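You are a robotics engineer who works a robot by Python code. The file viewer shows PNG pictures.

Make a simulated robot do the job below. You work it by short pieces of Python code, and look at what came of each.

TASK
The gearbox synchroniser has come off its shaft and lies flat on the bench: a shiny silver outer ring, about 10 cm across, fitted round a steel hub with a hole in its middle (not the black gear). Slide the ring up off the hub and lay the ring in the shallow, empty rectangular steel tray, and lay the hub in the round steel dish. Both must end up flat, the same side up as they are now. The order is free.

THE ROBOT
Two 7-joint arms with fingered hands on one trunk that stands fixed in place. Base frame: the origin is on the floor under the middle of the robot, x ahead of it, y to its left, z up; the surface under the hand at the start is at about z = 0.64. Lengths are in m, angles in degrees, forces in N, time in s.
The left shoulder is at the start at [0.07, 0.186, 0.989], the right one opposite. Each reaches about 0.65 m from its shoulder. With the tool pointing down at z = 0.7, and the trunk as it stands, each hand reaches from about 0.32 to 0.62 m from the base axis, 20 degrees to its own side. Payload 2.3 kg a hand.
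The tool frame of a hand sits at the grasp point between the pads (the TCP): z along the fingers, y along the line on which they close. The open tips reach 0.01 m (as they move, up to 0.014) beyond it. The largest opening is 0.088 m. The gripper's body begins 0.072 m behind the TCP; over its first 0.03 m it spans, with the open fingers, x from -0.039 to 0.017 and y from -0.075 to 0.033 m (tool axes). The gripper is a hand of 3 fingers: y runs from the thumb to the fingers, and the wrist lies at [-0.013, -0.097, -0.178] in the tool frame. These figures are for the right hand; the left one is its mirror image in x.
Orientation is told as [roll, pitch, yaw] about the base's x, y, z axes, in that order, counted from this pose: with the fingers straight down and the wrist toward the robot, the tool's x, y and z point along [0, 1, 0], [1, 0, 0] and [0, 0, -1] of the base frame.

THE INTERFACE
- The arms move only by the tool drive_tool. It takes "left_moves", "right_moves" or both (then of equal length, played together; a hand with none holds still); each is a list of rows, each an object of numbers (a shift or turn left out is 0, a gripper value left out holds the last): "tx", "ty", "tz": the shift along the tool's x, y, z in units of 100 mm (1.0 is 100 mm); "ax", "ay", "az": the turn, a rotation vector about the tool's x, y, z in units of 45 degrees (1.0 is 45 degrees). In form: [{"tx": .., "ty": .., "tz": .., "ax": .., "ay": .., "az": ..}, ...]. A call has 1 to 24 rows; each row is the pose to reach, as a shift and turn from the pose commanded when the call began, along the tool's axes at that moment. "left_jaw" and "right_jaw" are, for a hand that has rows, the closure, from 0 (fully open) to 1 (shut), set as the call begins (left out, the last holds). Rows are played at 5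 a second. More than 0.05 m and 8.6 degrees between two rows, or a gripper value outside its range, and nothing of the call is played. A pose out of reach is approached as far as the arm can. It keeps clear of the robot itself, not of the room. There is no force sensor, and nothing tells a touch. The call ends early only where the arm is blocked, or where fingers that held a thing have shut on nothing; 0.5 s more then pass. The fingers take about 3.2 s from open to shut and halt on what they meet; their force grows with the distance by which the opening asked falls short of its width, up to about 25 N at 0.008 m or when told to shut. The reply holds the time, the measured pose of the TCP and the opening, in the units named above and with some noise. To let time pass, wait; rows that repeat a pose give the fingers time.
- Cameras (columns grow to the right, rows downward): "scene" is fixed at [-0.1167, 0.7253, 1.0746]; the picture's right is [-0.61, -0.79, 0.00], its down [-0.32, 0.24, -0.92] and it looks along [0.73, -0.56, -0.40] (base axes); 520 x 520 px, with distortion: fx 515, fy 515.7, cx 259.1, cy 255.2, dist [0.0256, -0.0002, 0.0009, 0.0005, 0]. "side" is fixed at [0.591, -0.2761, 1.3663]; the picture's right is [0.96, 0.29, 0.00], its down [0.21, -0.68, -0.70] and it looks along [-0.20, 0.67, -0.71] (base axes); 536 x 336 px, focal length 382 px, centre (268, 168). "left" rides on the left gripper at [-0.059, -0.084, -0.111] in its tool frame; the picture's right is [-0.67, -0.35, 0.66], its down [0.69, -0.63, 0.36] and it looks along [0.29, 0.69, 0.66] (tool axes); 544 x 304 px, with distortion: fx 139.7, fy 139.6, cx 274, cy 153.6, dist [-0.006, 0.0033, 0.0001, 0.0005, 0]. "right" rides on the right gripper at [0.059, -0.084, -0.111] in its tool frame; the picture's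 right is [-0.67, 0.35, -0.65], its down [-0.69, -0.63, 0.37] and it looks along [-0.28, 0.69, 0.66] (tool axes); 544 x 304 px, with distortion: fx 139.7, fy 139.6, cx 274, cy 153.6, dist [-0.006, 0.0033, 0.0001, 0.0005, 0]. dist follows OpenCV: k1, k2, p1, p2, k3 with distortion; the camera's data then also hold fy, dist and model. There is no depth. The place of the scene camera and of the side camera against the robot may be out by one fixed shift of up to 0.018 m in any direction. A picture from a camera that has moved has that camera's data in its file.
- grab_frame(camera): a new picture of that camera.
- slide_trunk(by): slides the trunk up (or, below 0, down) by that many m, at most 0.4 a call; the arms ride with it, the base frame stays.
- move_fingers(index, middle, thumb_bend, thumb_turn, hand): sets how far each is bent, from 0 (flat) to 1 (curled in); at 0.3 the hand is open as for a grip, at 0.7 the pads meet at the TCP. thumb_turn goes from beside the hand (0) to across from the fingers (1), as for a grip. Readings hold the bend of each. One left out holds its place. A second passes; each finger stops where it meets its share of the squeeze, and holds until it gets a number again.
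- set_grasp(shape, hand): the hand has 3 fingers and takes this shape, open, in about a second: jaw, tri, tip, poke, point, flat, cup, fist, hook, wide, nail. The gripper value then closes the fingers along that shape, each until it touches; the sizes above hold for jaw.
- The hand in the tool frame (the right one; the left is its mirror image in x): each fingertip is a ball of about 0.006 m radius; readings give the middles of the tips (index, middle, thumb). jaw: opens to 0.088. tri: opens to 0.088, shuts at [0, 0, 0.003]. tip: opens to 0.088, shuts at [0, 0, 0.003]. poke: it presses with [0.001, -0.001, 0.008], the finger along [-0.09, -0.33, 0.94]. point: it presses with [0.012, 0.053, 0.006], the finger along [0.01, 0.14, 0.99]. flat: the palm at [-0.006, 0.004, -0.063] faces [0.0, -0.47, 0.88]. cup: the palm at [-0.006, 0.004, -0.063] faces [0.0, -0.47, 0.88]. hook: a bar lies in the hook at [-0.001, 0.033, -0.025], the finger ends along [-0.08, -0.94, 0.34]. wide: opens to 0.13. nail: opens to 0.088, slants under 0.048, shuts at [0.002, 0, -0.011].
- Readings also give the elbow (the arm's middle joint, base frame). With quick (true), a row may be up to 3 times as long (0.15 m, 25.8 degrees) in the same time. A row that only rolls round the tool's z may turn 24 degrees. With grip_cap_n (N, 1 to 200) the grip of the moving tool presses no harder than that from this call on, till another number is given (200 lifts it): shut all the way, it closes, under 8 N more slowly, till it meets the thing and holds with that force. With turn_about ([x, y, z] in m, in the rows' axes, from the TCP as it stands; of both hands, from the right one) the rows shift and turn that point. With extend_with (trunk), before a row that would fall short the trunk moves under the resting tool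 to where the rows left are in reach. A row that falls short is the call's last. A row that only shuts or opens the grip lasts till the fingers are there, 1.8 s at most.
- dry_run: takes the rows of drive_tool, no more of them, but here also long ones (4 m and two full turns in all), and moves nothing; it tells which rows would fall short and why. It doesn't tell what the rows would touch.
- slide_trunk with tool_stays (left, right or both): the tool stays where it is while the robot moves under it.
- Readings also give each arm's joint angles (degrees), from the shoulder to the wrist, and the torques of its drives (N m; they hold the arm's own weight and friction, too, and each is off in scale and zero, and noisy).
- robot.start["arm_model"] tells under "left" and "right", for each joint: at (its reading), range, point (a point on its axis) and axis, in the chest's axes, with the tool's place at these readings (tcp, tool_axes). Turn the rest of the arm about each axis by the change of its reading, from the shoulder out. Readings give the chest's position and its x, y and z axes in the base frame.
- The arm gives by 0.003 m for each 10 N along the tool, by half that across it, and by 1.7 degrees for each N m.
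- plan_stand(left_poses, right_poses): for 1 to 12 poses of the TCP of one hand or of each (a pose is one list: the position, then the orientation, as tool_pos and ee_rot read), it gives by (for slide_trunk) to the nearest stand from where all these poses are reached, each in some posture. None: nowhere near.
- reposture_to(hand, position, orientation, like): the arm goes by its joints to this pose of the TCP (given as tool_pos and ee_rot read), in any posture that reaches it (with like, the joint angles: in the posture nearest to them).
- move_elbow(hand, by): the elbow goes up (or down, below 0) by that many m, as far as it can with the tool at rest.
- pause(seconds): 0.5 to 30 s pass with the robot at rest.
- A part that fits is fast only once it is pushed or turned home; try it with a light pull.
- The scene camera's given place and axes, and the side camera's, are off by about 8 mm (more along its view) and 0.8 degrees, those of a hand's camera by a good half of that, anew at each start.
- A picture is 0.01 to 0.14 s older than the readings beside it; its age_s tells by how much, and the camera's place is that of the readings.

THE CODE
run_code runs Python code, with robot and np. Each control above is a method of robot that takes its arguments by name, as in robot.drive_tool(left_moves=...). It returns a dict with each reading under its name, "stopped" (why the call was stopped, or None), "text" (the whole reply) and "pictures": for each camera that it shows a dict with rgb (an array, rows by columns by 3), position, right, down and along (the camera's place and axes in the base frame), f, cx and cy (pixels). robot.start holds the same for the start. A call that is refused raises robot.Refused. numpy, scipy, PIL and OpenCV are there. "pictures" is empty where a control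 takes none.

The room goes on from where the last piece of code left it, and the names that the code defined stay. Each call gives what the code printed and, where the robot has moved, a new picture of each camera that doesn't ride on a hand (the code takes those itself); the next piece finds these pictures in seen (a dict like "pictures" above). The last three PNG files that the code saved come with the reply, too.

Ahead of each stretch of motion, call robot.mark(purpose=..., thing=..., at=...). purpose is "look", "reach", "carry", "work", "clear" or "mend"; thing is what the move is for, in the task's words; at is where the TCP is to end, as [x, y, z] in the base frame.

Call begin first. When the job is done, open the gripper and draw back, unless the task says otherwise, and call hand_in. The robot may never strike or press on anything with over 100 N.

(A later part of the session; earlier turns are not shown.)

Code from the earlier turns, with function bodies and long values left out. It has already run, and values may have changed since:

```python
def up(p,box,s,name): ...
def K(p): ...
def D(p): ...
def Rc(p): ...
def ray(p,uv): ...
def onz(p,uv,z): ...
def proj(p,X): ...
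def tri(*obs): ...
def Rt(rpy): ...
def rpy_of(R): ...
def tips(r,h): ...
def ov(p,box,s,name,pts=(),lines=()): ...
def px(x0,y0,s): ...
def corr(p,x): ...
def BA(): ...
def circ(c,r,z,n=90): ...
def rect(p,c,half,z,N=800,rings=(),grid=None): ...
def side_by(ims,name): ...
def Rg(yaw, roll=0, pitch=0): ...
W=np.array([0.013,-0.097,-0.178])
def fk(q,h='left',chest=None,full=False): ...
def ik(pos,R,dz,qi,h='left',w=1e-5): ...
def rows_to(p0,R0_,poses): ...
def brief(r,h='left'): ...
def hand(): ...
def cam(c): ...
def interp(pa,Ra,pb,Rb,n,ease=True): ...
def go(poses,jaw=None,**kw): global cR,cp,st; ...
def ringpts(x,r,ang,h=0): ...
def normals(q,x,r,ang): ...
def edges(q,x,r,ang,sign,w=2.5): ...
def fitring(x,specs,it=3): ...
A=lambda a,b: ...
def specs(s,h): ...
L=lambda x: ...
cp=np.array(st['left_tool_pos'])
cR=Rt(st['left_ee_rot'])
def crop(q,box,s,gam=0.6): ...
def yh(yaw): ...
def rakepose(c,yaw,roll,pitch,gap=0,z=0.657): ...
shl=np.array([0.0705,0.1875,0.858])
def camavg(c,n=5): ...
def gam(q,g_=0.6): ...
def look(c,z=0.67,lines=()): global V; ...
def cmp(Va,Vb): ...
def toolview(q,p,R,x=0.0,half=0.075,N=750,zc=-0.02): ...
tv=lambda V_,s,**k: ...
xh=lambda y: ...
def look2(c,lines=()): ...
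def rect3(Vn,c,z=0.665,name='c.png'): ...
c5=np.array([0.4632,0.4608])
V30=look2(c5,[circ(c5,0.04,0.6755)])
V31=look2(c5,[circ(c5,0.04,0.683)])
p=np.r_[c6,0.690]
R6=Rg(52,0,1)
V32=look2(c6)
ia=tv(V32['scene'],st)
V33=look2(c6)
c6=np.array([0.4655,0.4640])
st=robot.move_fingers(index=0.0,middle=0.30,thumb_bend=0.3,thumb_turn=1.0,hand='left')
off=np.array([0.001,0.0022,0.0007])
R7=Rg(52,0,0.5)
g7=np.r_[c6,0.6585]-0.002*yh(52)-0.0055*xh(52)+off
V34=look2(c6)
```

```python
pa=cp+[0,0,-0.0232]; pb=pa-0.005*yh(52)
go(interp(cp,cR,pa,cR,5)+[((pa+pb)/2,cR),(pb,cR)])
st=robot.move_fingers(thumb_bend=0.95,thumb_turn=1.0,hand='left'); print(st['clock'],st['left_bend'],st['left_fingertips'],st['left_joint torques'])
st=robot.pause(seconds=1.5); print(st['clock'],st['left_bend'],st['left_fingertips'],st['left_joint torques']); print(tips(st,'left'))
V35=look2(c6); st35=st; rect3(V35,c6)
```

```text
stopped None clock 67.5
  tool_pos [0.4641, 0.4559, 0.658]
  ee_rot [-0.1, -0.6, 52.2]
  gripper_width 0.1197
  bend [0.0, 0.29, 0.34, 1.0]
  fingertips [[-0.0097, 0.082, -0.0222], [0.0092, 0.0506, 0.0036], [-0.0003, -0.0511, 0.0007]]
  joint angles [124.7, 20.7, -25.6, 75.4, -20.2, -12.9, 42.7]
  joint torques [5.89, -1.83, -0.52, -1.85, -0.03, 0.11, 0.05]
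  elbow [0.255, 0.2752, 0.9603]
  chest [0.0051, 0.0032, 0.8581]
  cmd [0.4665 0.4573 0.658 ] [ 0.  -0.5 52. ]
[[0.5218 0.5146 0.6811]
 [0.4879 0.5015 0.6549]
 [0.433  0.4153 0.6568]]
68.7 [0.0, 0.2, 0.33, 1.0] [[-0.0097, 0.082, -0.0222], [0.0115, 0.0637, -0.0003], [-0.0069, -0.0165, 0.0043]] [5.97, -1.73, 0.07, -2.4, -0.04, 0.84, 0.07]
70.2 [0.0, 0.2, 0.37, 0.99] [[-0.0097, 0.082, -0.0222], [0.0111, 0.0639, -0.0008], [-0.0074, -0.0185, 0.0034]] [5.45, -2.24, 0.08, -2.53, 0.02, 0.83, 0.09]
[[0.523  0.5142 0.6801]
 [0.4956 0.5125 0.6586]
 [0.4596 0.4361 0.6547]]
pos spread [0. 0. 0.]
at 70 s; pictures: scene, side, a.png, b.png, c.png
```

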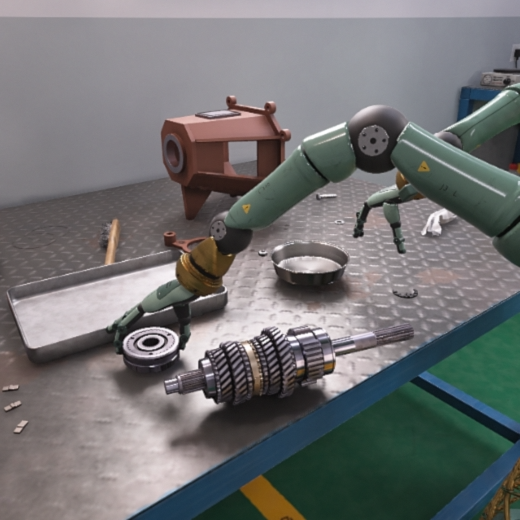

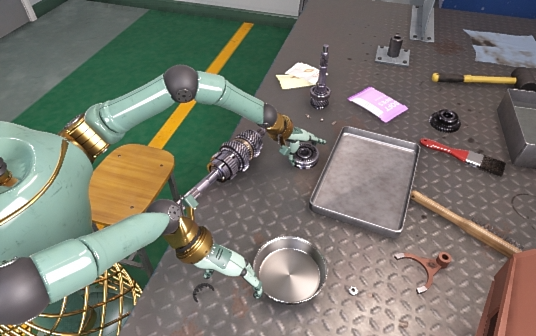

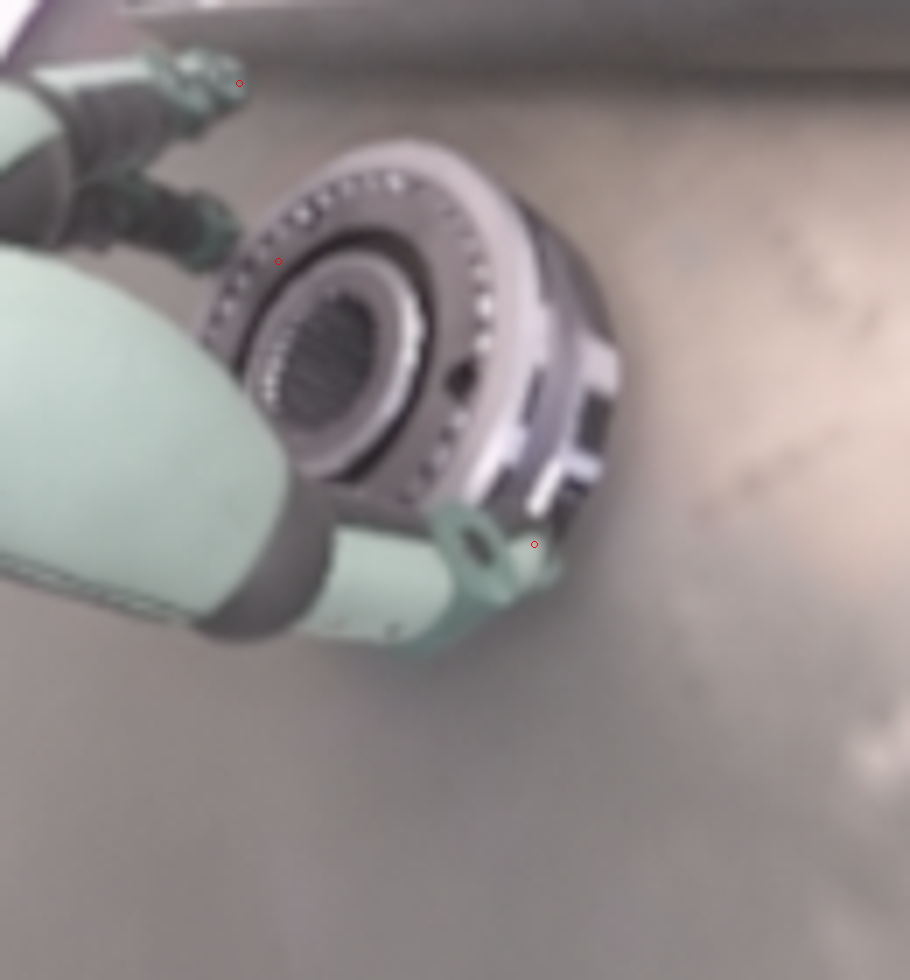

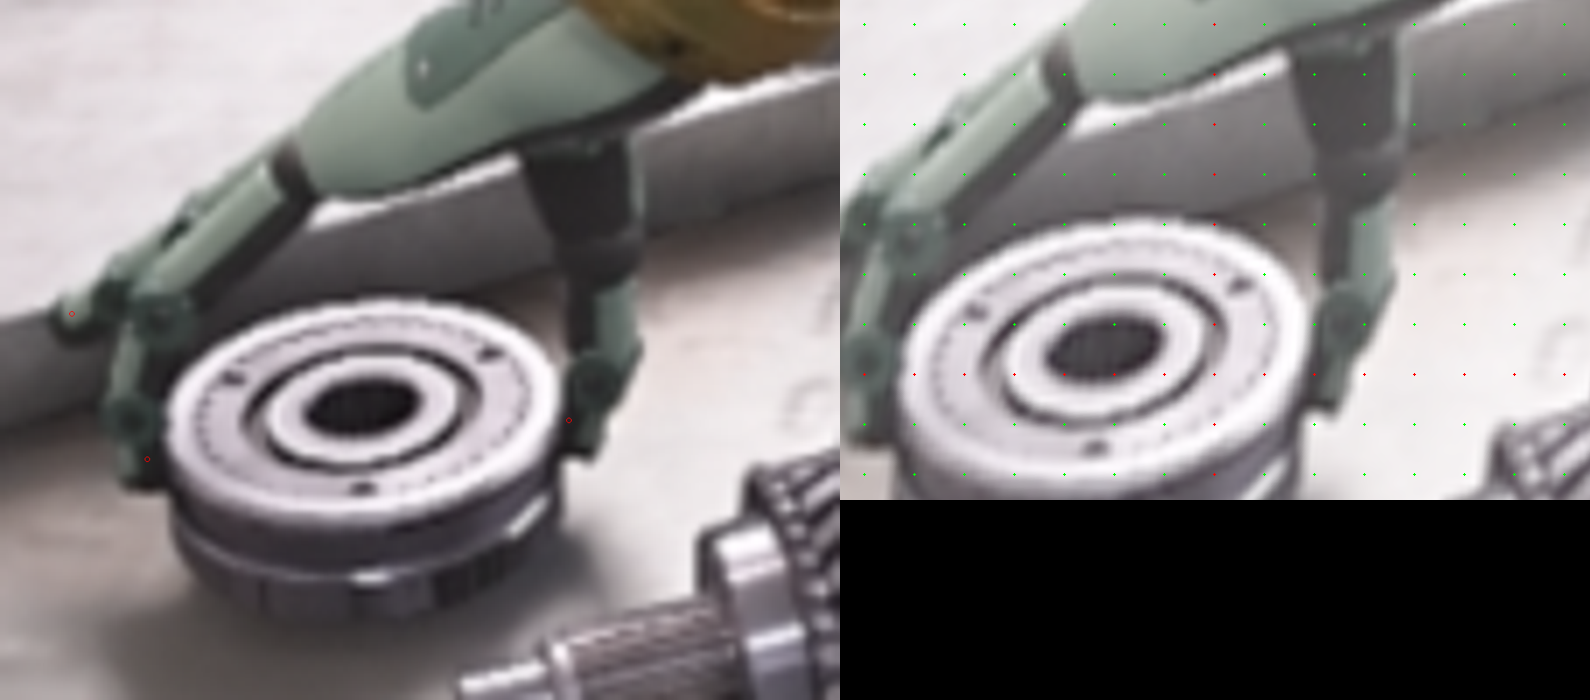

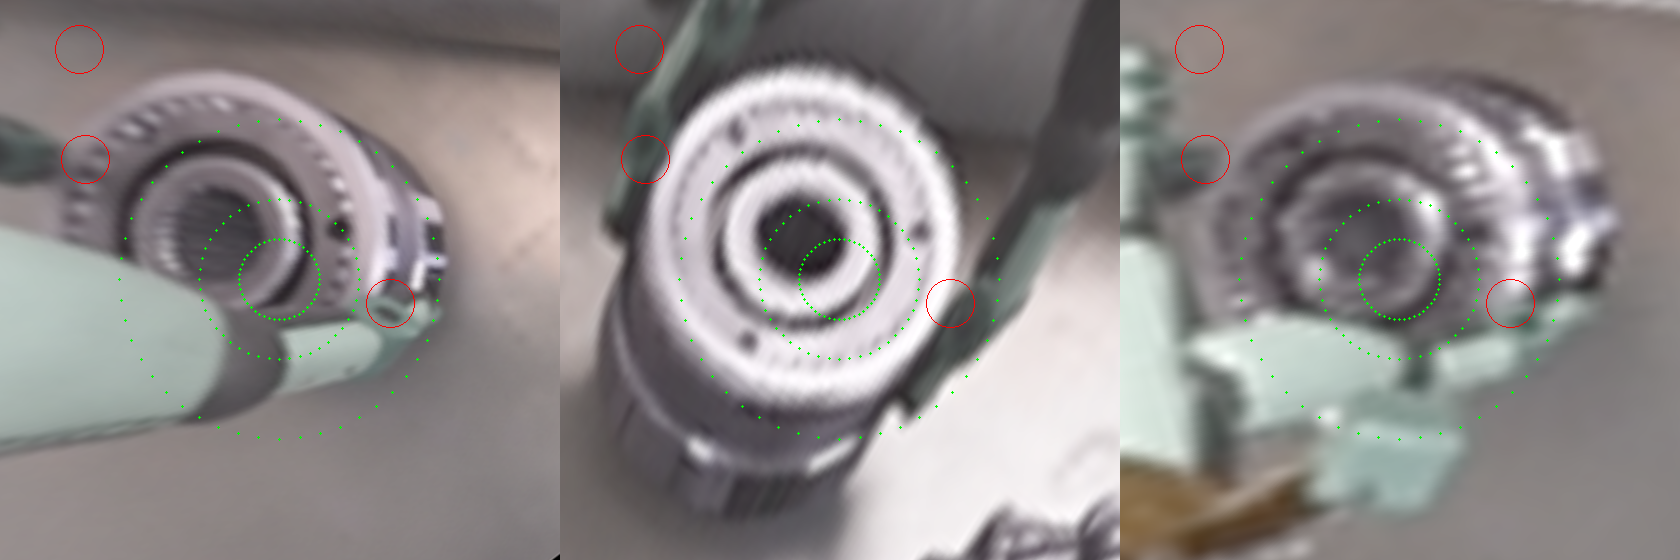

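```python
c7=np.array([0.476,0.4735])
robot.mark(purpose='work',thing='silver outer ring',at=[float(cp[0]),float(cp[1]),0.70])
go(interp(cp,cR,cp+[0,0,0.009],cR,6,ease=False))
V36=look2(c7,[circ(c7,0.04,0.675)]); st36=st; cmp(V35,V36)
```

```text
stopped None clock 71.9
  tool_pos [0.4648, 0.4549, 0.6658]
  ee_rot [-0.1, -0.1, 52.1]
  gripper_width 0.0874
  bend [0.0, 0.2, 0.38, 0.98]
  fingertips [[-0.0097, 0.082, -0.0222], [0.0111, 0.0639, -0.0008], [-0.0094, -0.0169, 0.0041]]
  joint angles [126.6, 20.8, -25.6, 75.8, -20.4, -14.5, 41.9]
  joint torques [7.37, -3.3, -0.8, -3.85, -0.04, 0.7, 0.11]
  elbow [0.2514, 0.2741, 0.966]
  chest [0.0053, 0.0036, 0.8582]
  cmd [0.4665 0.4573 0.667 ] [ 0.  -0.5 52. ]
[[0.5228 0.5136 0.6882]
 [0.4953 0.5121 0.6667]
 [0.4618 0.4358 0.6617]]
pos spread [0. 0. 0.]
at 72 s; pictures: scene, side, c.png, b.png, a.png
```

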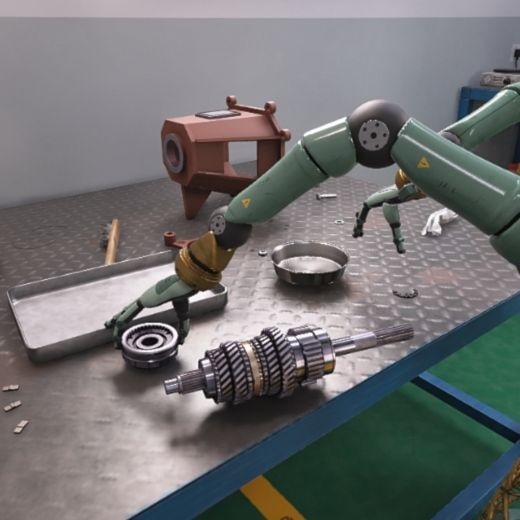

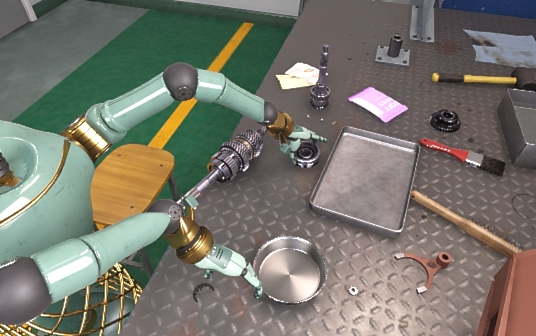

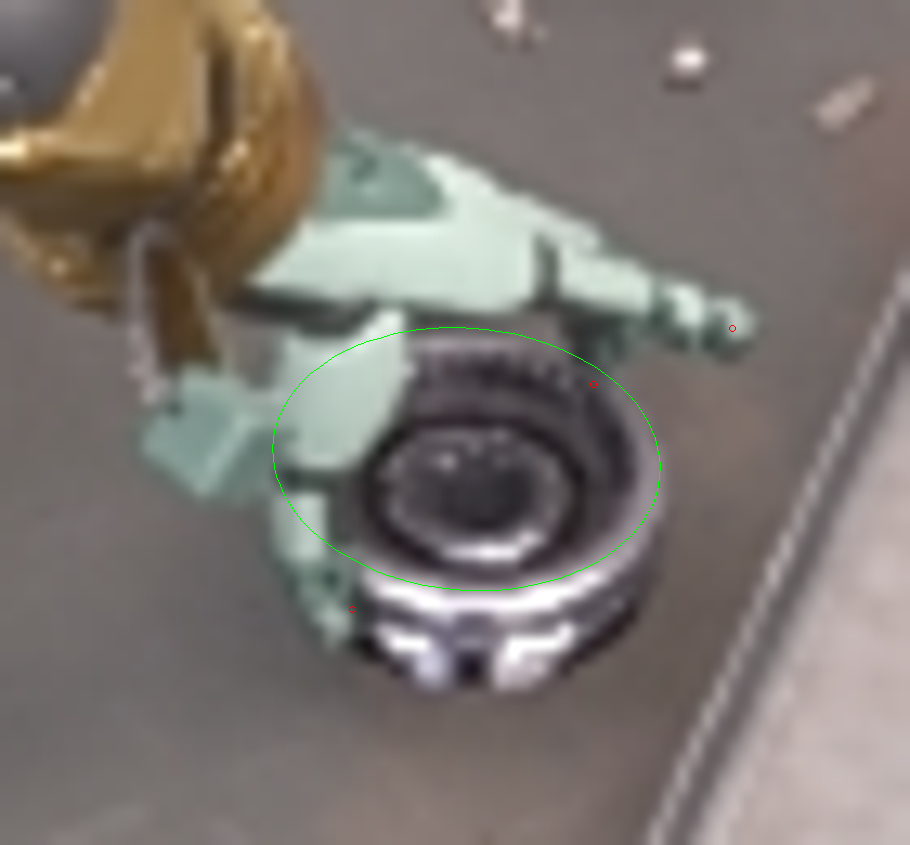

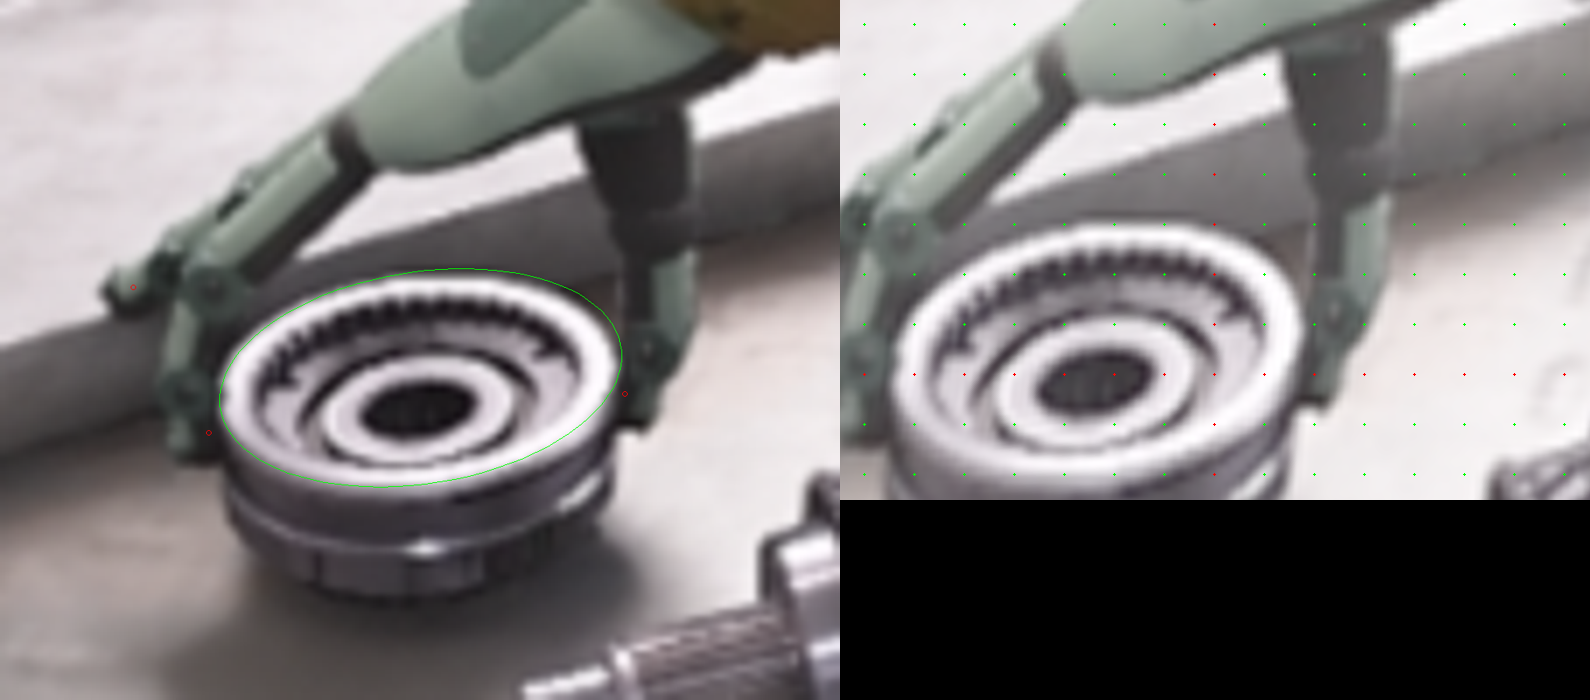

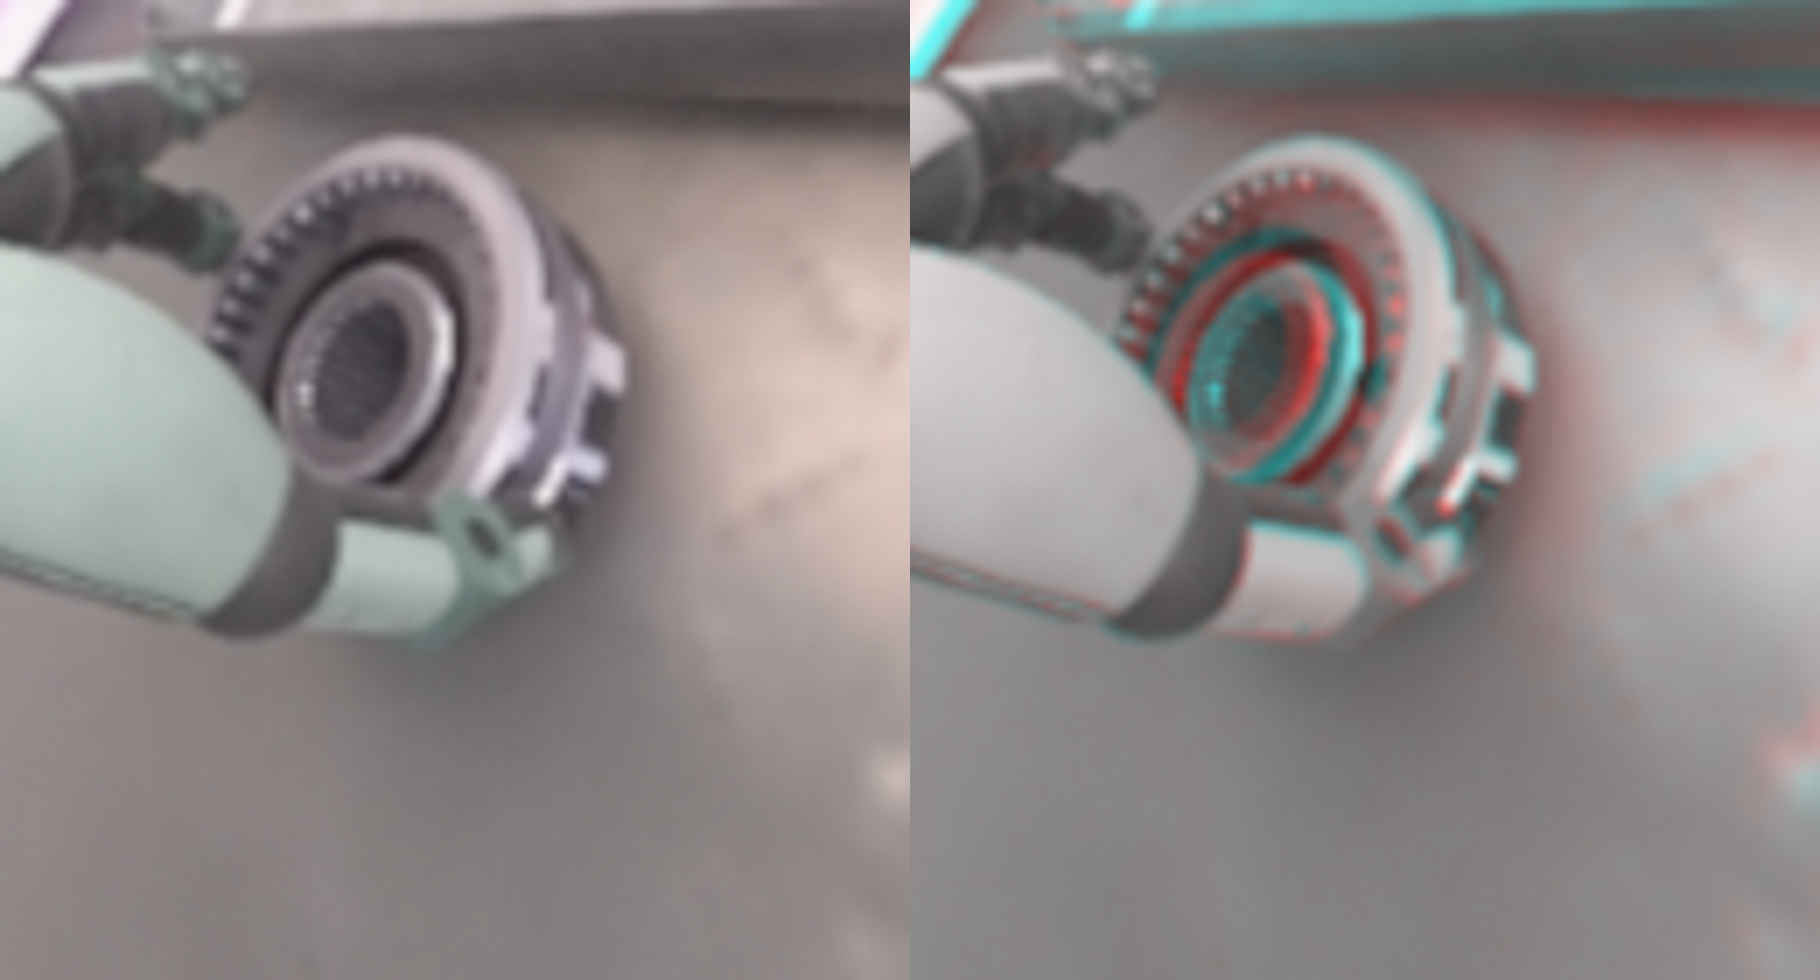

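```python
go(interp(cp,cR,cp+[0,0,0.007],cR,5,ease=False))
V37=look2(c7,[circ(c7,0.04,0.681)]); st37=st; cmp(V36,V37)
```

```text
stopped None clock 73.3
  tool_pos [0.466, 0.4549, 0.6716]
  ee_rot [-0.2, -0.4, 52.2]
  gripper_width 0.0873
  bend [0.0, 0.2, 0.38, 0.98]
  fingertips [[-0.0097, 0.082, -0.0222], [0.0111, 0.0639, -0.0008], [-0.0094, -0.0169, 0.0041]]
  joint angles [127.8, 20.6, -25.7, 75.9, -20.4, -15.3, 41.6]
  joint torques [6.92, -3.34, -0.89, -3.69, -0.08, 0.7, 0.12]
  elbow [0.2475, 0.2748, 0.9704]
  chest [0.0049, 0.0035, 0.8582]
  cmd [0.4665 0.4573 0.674 ] [ 0.  -0.5 52. ]
[[0.5238 0.5137 0.6944]
 [0.4964 0.5122 0.6728]
 [0.4631 0.4358 0.6674]]
pos spread [0. 0. 0.]
at 73 s; pictures: scene, side, c.png, b.png, a.png
```

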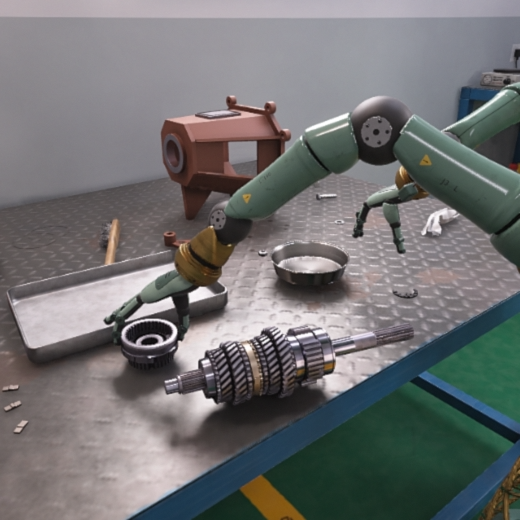

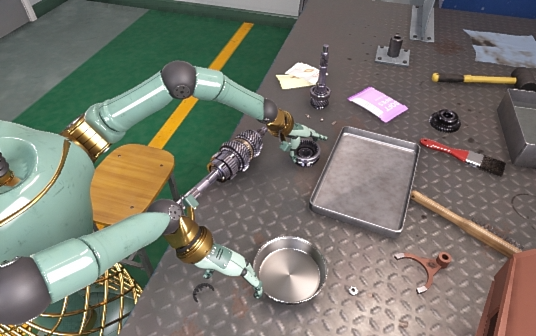

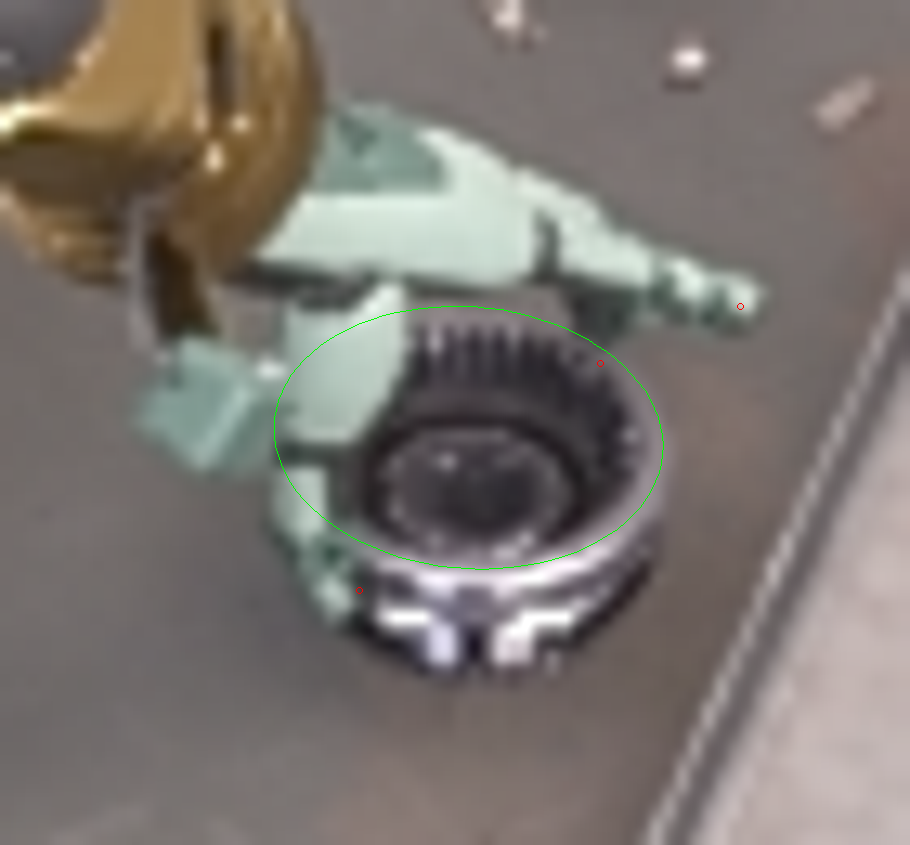

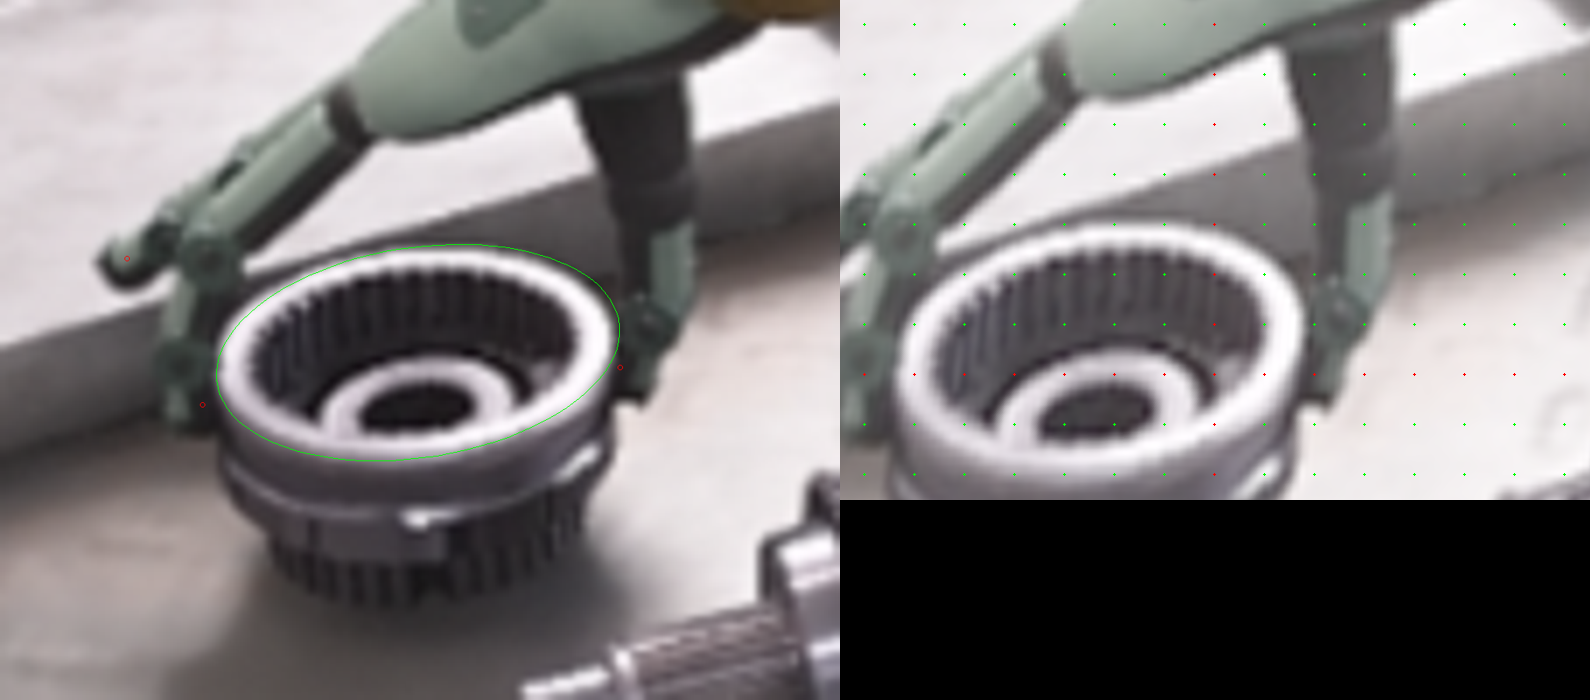

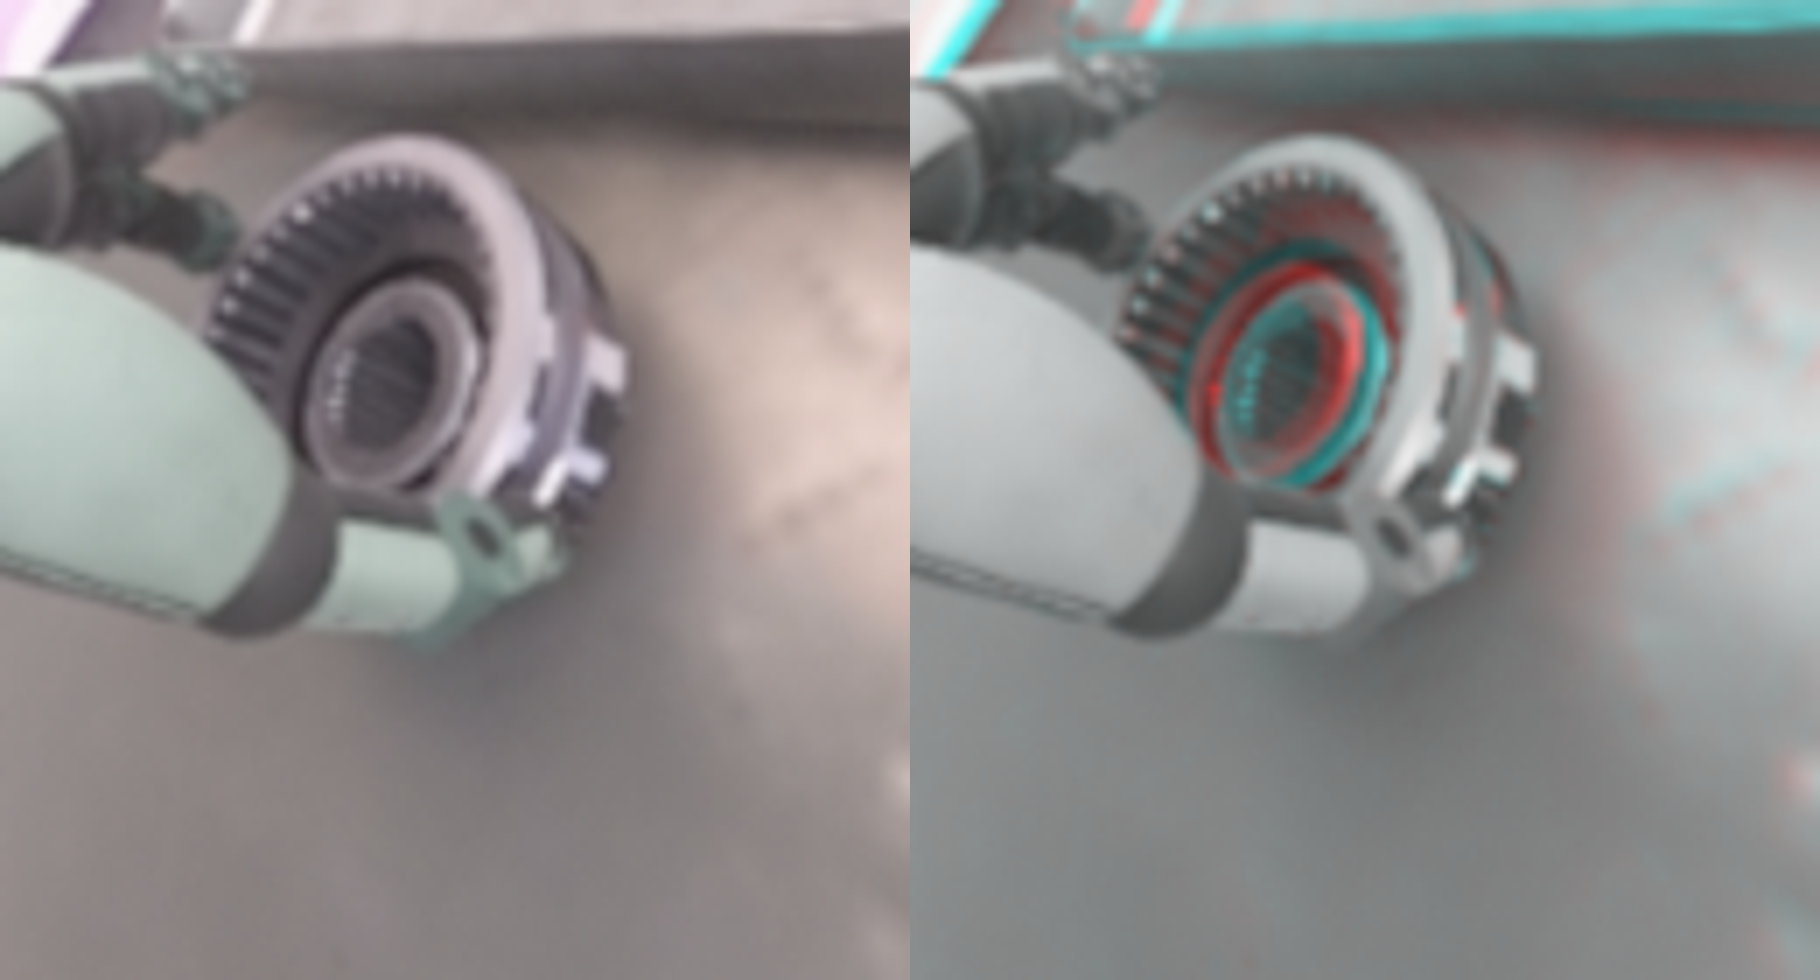

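```python
go([(cp+[0,0,z],cR) for z in (.0015,.003,.0045,.006,.0078,.0097,.012,.0145,.017,.0195,.0215,.023,.024)])
V38=look2(c7,[circ(c7,0.04,0.705)]); st38=st; cmp(V37,V38)
```

```text
stopped None clock 76.3
  tool_pos [0.4664, 0.456, 0.6985]
  ee_rot [-0.1, -0.4, 52.3]
  gripper_width 0.0876
  bend [0.0, 0.2, 0.38, 0.98]
  fingertips [[-0.0097, 0.082, -0.0222], [0.0111, 0.0639, -0.0008], [-0.0094, -0.0169, 0.0041]]
  joint angles [132.0, 20.5, -25.8, 75.4, -20.6, -19.5, 39.8]
  joint torques [6.42, -3.23, -0.34, -3.46, -0.05, 0.54, 0.12]
  elbow [0.2406, 0.2763, 0.9835]
  chest [0.0053, 0.0025, 0.8586]
  cmd [0.4665 0.4573 0.698 ] [ 0.  -0.5 52. ]
[[0.5241 0.5148 0.7213]
 [0.4967 0.5133 0.6997]
 [0.4635 0.4369 0.6943]]
pos spread [0. 0. 0.]
at 76 s; pictures: scene, side, c.png, b.png, a.png
```

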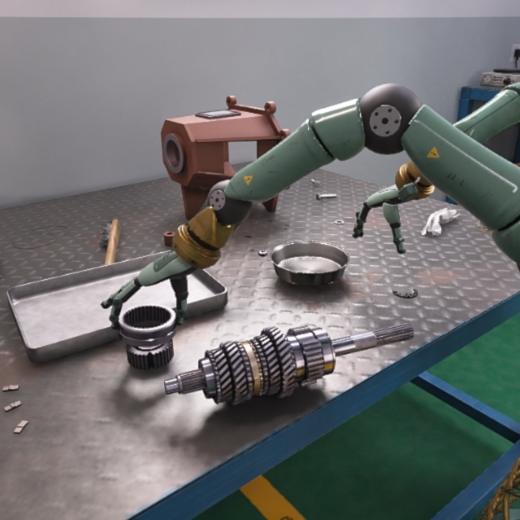

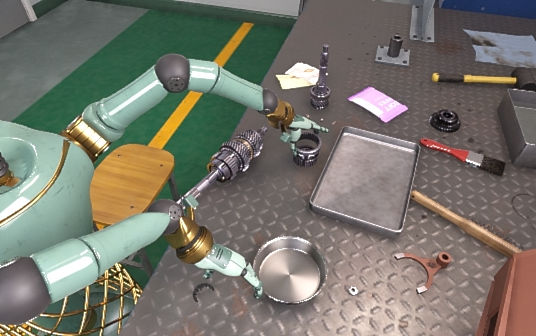

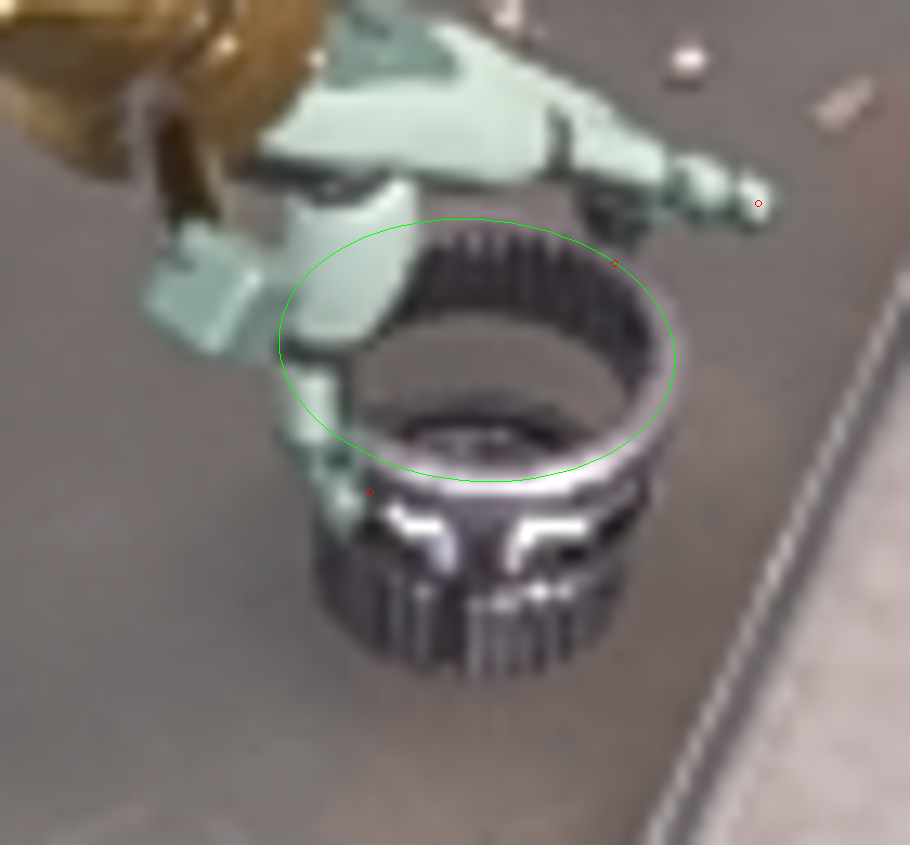

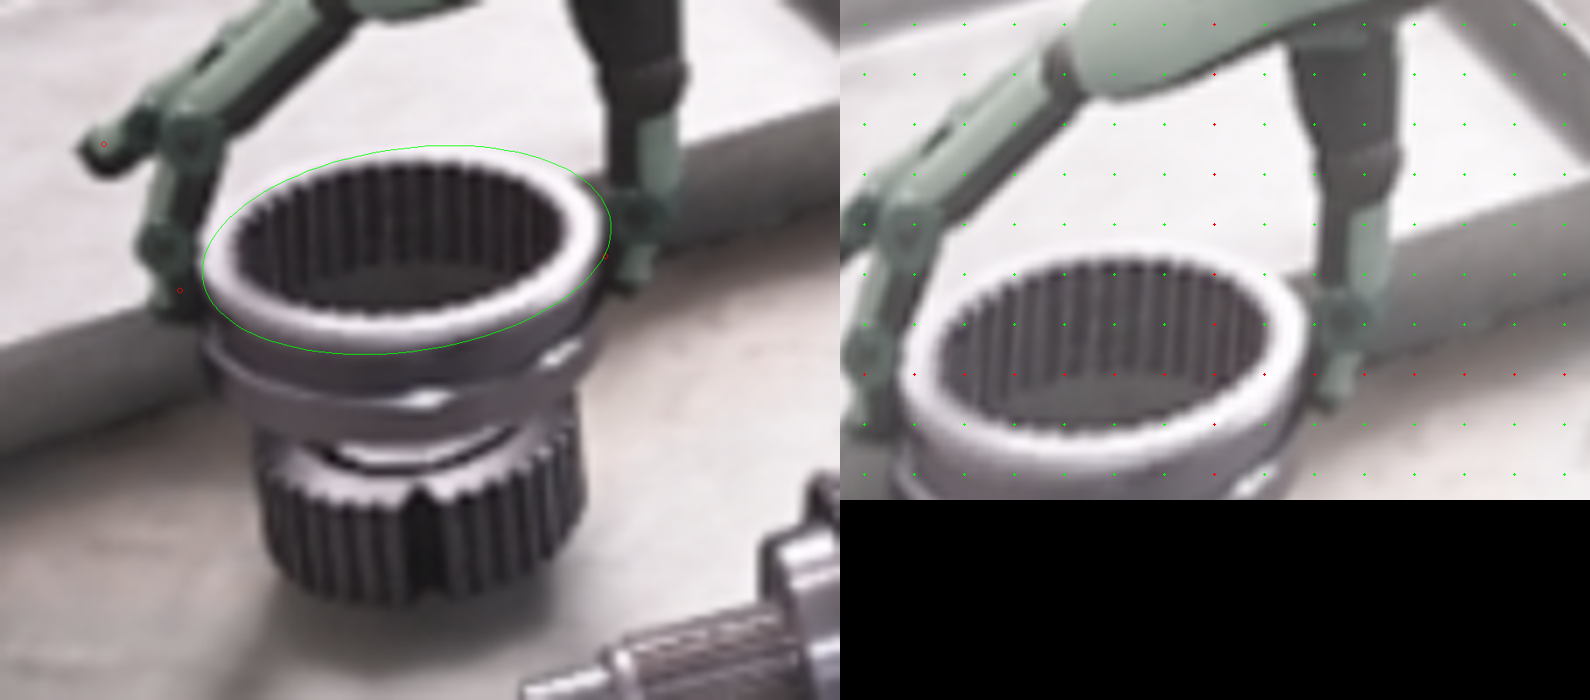

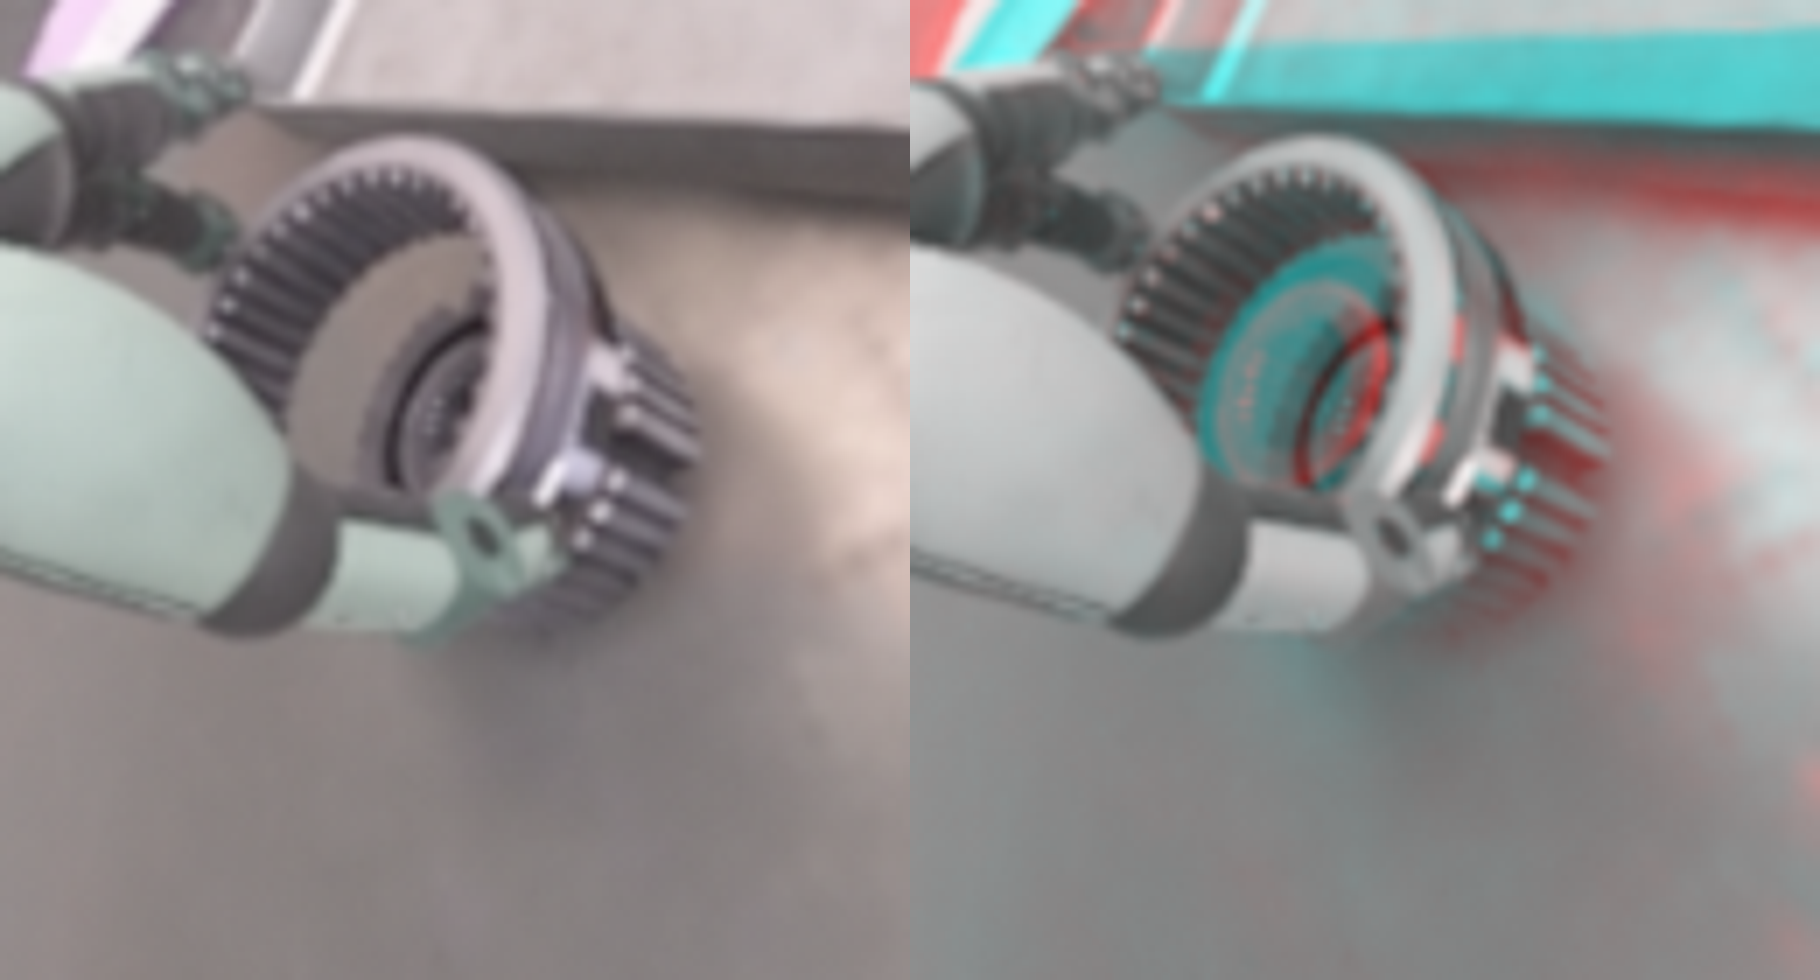

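```python
rc=np.array([0.001,0.0235,0]); a0=cp+cR@rc
a1=np.array([0.599,0.367,0.6625]); ps=[]
sm=lambda t:(lambda u:u*u*(3-2*u))(np.clip(t,0,1))
for i in range(1,25):
    t=sm(i/18); R=Rg(52-19*t,0,0.5); a=a0+(a1-a0)*t; a[2]=a0[2]+0.003*np.sin(np.pi*t)+(a1[2]-a0[2])*sm((i-15)/9)
    ps.append((a-R@rc,R))
d=robot.dry_run(left_moves=rows_to(cp,cR,ps))['text']; print(d,np.linalg.norm(ps[-1][0]+ps[-1][1]@W-shl))
if d.startswith('every'):
    robot.mark(purpose='carry',thing='silver outer ring',at=[float(ps[-1][0][0]),float(ps[-1][0][1]),0.658])
    go(ps)
    V39=look(a1,lines=[circ(a1,0.04,0.671)]); st39=st; cmp(V38,V39)
```

```text
every row is in reach
left fingertips at the last pose, as now bent (base frame): [[0.653, 0.388, 0.685], [0.627, 0.396, 0.664], [0.57, 0.335, 0.658]] 0.4376812084636468
stopped None clock 81.5
  tool_pos [0.5804, 0.3509, 0.662]
  ee_rot [0.0, -0.3, 33.3]
  gripper_width 0.0875
  bend [0.0, 0.2, 0.38, 0.98]
  fingertips [[-0.0097, 0.082, -0.0222], [0.0108, 0.065, -0.0009], [-0.0094, -0.0169, 0.0041]]
  joint angles [105.5, 15.3, -5.1, 35.2, -17.1, -34.4, 28.6]
  joint torques [7.77, -0.35, 0.11, -3.35, -0.06, 0.48, 0.02]
  elbow [0.2881, 0.2486, 0.8941]
  chest [0.0051, 0.003, 0.8588]
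  cmd [0.5798 0.3534 0.6623] [ 0.  -0.5 33. ]
[[0.6542 0.3877 0.6846]
 [0.6288 0.3956 0.6632]
 [0.5715 0.3338 0.6578]]
pos spread [0. 0. 0.]
at 82 s; pictures: scene, side, b.png, c.png, a.png
```

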